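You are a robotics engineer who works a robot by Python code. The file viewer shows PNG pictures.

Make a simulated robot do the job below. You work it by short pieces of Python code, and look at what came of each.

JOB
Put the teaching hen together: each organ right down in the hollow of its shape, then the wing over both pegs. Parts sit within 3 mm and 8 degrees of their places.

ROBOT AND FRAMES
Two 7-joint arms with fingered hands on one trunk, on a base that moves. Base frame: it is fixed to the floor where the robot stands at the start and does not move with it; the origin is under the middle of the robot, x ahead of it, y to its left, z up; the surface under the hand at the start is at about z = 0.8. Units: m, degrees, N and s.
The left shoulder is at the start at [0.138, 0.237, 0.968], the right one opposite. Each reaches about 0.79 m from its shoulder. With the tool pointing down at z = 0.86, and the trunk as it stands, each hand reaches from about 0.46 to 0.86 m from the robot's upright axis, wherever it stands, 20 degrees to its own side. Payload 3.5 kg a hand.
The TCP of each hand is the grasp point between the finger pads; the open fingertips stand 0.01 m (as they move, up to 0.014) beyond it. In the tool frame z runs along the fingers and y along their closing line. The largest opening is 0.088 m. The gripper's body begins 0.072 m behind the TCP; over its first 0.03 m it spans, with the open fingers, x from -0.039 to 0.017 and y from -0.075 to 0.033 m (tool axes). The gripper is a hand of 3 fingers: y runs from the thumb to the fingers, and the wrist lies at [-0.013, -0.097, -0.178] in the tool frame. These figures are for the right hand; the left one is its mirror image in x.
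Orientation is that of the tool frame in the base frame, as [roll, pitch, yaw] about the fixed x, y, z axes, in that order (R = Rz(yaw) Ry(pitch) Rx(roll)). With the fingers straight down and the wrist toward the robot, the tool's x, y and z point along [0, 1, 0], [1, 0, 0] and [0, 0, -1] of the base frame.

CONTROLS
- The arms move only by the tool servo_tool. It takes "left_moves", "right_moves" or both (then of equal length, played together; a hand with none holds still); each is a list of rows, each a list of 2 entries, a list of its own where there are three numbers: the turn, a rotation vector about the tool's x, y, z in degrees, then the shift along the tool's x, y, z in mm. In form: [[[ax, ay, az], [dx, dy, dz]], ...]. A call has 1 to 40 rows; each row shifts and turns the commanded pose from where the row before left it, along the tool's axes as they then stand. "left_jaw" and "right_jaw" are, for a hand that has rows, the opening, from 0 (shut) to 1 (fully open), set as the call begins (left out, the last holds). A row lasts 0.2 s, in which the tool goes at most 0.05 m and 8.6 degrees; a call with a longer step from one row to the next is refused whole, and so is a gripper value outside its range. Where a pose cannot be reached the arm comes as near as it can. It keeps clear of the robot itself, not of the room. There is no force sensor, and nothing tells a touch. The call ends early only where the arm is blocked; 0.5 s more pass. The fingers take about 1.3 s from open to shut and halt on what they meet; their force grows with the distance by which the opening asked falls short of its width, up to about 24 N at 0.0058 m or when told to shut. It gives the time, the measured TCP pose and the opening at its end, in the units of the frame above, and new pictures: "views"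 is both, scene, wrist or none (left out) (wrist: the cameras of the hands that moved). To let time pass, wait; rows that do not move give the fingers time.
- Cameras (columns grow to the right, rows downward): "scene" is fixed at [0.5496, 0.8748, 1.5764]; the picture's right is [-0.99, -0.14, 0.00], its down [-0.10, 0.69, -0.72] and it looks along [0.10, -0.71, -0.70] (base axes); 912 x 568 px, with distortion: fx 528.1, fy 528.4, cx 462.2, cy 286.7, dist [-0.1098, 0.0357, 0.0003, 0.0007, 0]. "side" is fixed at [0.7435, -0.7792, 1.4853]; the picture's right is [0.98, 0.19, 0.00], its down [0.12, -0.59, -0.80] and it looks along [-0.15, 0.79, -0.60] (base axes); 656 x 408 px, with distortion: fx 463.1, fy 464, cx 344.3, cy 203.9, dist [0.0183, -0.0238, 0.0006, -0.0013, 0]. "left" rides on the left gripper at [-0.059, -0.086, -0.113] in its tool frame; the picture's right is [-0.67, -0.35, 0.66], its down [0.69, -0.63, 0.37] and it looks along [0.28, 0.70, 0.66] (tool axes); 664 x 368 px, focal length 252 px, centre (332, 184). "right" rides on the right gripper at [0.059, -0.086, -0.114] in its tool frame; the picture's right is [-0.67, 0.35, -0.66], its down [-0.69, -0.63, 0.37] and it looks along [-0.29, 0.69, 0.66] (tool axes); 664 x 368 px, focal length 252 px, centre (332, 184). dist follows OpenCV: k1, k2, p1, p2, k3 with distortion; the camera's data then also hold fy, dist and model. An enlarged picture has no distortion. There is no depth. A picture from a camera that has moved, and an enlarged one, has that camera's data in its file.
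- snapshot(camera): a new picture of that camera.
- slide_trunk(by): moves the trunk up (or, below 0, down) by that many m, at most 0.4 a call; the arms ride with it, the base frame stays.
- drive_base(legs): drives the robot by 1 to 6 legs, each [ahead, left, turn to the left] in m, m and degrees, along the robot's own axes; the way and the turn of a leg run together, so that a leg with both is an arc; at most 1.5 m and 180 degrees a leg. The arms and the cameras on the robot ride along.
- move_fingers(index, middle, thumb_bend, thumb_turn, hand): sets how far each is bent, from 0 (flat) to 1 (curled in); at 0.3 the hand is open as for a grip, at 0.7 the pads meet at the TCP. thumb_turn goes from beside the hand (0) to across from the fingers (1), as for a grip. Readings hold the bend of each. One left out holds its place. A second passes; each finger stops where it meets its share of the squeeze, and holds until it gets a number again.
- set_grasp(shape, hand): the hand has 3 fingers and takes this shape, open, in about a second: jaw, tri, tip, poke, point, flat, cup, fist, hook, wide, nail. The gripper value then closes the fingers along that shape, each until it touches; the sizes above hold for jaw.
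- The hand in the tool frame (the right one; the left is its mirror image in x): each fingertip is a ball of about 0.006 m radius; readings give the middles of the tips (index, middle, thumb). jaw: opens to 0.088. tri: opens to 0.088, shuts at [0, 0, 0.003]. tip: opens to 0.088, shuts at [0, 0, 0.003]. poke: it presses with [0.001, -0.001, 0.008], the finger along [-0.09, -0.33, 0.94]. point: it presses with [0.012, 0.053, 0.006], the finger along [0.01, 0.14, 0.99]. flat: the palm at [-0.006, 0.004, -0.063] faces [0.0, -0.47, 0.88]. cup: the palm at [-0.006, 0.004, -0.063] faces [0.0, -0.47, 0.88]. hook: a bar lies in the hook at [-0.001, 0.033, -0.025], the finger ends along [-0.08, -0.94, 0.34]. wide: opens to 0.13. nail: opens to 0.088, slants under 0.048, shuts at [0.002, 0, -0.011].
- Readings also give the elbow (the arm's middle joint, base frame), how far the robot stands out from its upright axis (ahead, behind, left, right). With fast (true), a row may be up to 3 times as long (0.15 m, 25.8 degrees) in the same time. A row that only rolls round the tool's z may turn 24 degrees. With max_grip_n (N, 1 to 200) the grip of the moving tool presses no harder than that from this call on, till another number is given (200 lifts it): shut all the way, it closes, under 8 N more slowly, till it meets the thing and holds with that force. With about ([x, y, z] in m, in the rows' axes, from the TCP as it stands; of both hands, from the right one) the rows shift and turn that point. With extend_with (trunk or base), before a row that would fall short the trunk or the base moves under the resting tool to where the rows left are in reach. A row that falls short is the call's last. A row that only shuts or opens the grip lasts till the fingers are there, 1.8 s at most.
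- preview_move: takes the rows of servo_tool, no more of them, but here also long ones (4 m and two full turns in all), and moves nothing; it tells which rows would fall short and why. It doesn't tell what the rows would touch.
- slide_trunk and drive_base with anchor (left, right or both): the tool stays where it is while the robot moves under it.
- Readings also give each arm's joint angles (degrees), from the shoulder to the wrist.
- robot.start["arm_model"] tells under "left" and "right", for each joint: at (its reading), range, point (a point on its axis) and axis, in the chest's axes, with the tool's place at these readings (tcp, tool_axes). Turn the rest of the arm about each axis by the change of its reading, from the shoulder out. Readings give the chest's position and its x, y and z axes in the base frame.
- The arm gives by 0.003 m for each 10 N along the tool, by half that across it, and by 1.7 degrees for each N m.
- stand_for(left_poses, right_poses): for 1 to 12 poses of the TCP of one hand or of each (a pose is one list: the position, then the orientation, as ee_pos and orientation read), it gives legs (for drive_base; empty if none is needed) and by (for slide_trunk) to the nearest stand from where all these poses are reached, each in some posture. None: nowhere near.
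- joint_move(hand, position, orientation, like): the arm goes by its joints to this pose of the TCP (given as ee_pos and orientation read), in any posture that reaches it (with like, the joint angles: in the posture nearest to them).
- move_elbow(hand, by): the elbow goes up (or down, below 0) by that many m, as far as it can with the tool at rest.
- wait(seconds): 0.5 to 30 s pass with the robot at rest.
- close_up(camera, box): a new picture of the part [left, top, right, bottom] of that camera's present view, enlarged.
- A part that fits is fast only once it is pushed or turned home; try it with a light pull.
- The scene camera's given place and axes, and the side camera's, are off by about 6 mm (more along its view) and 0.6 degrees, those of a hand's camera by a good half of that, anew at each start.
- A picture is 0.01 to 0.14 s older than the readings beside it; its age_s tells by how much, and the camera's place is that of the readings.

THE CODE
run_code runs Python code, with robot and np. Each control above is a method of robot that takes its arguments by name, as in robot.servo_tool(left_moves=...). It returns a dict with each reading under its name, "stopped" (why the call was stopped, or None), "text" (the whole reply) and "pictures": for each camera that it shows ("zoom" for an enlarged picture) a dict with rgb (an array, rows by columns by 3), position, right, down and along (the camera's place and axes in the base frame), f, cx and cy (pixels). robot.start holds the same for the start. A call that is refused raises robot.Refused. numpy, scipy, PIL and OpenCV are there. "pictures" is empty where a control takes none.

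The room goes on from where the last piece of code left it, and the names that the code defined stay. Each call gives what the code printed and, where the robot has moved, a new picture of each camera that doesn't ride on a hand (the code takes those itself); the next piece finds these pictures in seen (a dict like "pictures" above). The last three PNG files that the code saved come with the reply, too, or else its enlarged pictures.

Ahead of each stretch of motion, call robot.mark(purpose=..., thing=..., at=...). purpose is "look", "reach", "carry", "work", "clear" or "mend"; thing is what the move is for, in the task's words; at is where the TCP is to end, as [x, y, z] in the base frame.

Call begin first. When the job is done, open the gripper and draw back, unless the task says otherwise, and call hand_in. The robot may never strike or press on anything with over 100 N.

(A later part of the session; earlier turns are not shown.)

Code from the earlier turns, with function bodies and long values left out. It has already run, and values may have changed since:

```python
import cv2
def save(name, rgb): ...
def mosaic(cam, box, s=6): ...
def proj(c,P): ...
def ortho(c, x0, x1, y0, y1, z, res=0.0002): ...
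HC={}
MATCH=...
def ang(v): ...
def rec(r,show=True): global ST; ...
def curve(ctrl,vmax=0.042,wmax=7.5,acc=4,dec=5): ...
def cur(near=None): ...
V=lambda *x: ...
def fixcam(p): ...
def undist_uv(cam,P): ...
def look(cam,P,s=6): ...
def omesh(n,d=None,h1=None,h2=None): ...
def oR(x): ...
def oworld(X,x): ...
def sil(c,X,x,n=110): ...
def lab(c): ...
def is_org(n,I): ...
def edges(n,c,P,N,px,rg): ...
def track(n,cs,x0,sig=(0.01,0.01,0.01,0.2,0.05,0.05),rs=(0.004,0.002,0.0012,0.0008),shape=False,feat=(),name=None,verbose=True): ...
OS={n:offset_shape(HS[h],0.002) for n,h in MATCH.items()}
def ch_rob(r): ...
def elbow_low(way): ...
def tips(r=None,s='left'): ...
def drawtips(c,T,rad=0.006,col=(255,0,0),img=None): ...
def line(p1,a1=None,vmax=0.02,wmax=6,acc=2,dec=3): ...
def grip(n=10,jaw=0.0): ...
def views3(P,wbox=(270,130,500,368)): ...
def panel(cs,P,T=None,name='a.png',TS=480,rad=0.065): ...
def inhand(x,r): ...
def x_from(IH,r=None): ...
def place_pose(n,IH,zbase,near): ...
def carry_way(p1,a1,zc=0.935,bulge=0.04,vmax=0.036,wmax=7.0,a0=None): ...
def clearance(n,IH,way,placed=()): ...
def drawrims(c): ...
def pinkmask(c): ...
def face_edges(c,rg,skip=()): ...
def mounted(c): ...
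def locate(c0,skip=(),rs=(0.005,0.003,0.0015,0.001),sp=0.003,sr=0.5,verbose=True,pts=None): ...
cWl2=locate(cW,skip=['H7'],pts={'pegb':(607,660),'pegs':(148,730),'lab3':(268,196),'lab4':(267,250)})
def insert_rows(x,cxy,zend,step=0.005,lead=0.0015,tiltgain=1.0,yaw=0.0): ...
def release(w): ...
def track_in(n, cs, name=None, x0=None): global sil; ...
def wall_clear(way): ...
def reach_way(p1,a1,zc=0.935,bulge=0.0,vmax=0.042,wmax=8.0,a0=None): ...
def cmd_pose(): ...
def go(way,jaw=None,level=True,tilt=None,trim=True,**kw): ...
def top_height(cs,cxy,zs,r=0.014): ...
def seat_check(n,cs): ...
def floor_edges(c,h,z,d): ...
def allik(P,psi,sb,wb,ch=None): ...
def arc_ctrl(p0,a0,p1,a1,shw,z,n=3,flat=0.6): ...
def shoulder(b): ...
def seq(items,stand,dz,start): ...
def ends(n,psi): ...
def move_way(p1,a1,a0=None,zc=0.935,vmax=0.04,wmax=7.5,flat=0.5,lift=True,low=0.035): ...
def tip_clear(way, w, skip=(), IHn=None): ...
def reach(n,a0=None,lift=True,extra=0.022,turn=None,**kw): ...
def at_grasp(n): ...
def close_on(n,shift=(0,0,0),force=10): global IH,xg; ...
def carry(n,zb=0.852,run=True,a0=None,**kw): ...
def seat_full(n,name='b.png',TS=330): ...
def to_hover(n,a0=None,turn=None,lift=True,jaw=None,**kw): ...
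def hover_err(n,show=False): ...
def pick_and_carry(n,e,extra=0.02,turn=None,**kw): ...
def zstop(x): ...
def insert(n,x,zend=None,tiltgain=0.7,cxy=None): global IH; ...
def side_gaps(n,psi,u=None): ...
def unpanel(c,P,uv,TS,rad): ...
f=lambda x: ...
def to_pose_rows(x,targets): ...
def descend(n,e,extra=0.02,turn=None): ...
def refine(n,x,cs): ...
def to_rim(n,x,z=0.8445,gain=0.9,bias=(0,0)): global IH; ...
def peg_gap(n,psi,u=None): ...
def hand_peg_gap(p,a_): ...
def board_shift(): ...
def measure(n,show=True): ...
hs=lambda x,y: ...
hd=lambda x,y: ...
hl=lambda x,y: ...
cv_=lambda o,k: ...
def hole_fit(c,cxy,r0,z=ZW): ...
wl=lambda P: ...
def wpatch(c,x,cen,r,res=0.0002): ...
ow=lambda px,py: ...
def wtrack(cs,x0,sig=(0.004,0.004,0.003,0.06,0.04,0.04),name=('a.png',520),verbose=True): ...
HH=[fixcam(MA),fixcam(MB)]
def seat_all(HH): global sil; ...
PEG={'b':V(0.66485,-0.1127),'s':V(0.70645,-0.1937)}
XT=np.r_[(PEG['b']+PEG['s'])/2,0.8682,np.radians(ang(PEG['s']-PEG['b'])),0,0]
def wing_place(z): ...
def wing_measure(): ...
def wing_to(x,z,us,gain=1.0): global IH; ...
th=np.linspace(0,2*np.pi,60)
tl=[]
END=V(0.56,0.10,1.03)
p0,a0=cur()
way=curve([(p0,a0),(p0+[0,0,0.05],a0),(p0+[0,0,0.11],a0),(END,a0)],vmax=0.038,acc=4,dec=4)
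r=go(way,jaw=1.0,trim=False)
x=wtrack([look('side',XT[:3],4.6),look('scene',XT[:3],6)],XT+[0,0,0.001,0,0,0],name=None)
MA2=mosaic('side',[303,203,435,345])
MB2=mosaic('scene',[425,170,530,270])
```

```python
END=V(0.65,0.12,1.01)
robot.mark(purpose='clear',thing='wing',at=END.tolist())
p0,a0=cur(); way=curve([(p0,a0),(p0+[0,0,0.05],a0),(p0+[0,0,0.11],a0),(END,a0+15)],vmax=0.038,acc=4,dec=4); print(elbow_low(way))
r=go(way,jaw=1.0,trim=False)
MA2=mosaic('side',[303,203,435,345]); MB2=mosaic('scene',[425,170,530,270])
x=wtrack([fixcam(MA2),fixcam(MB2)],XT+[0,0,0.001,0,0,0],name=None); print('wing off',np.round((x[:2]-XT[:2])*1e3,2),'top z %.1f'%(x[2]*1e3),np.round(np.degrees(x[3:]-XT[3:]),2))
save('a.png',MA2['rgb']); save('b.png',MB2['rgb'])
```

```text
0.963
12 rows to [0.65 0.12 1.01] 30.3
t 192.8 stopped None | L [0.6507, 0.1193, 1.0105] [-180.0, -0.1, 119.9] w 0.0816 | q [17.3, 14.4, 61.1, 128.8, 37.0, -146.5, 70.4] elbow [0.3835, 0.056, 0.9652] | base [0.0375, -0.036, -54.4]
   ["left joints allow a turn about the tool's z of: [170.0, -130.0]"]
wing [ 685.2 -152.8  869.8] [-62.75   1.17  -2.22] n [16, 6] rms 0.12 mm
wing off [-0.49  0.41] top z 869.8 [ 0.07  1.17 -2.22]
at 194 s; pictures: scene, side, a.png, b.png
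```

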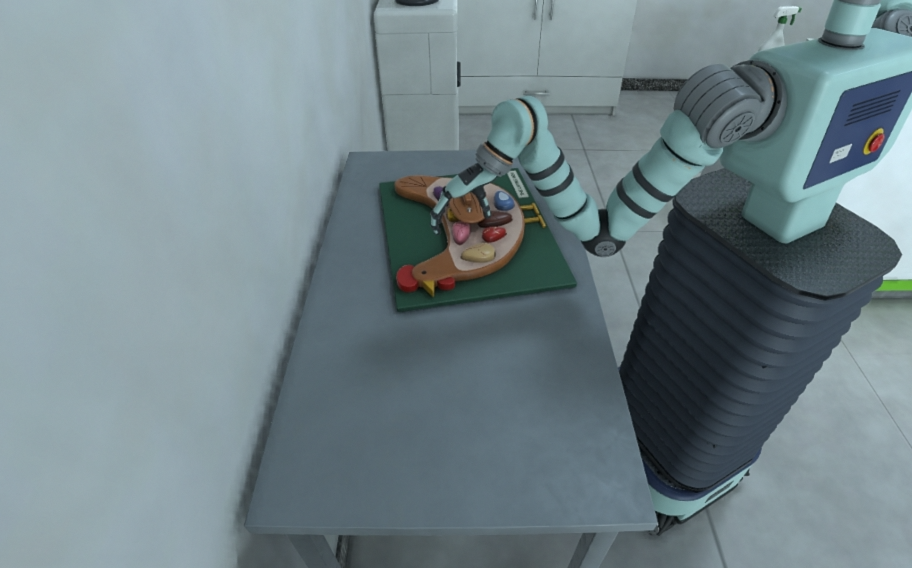

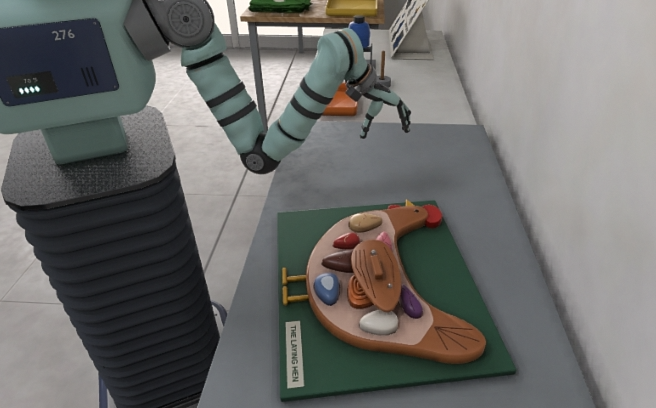

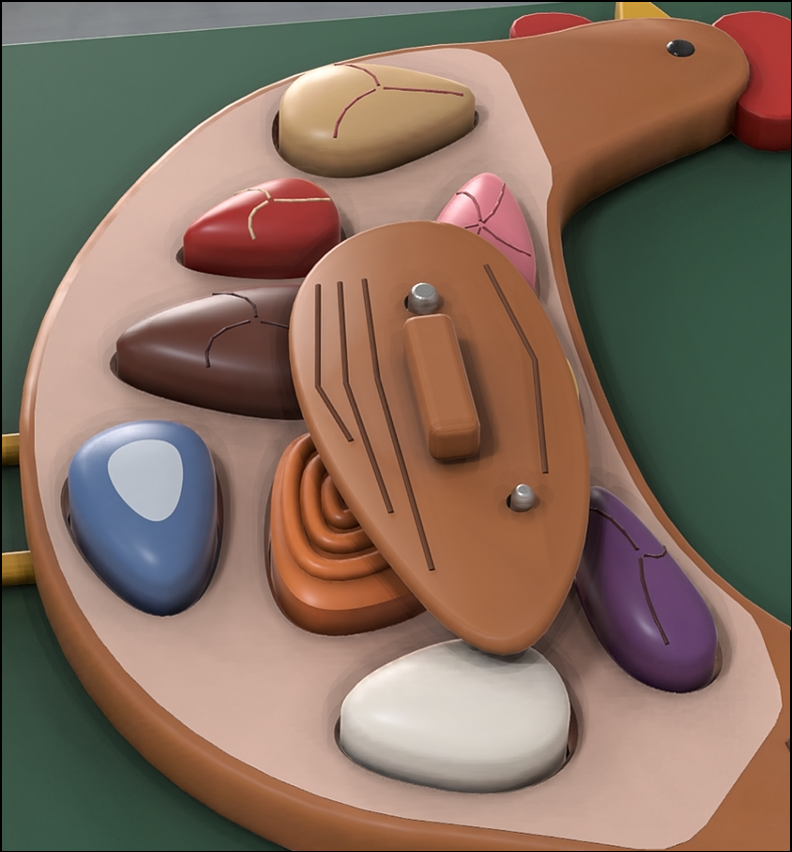

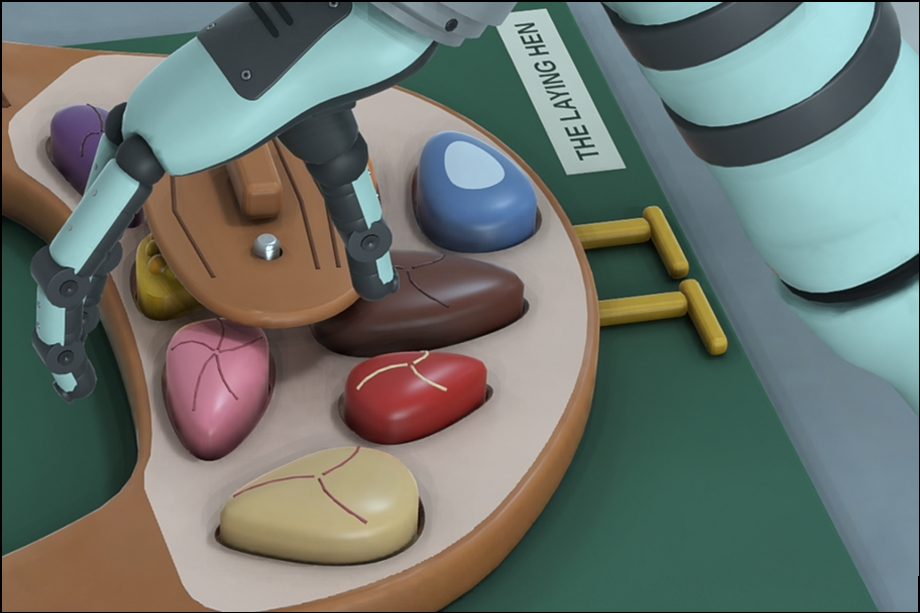

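```python
r=rec(robot.wait(seconds=4.0))
cs=[look('side',XT[:3],4.6),look('scene',XT[:3],6)]
x2=wtrack(cs,x,name=('a.png',400)); print('wing off',np.round((x2[:2]-XT[:2])*1e3,2),'top z %.1f'%(x2[2]*1e3),np.round(np.degrees(x2[3:]-XT[3:]),2))
```

```text
t 199.8 stopped None | L [0.6507, 0.1189, 1.0103] [-180.0, -0.2, 120.0] w 0.0816 | q [17.3, 14.4, 60.9, 128.8, 36.9, -146.5, 70.4] elbow [0.3835, 0.056, 0.9652] | base [0.0375, -0.036, -54.4]
wing [ 685.1 -152.7  869.7] [-62.76   1.24  -2.29] n [16, 6] rms 0.11 mm
wing off [-0.51  0.49] top z 869.7 [ 0.05  1.24 -2.29]
at 200 s; pictures: scene, side, a.png
```

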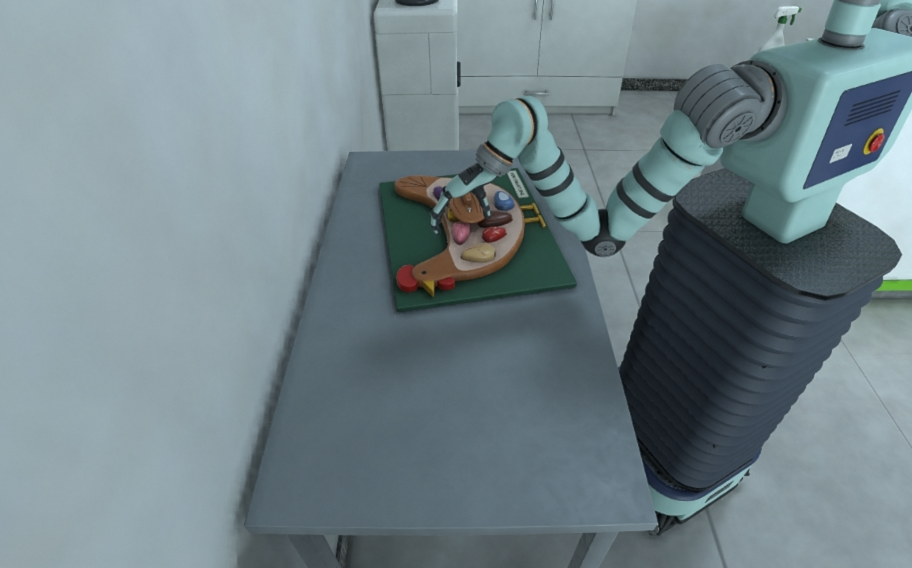

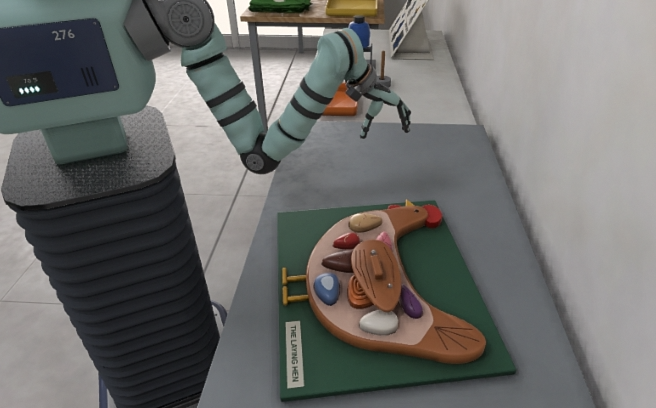

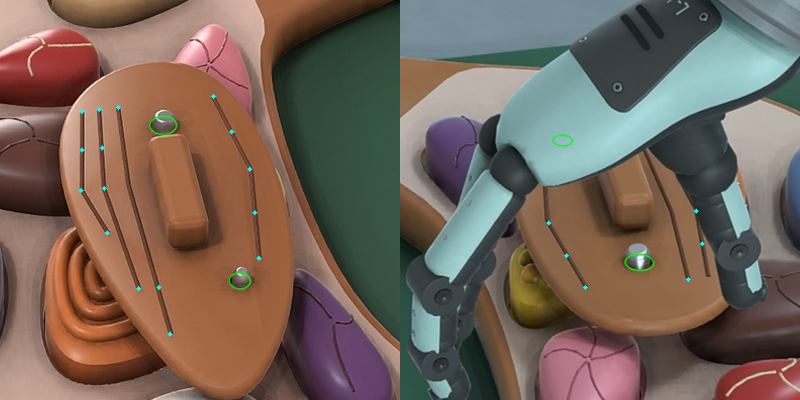

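Request:
hand_in()

```text
Handed in.
```

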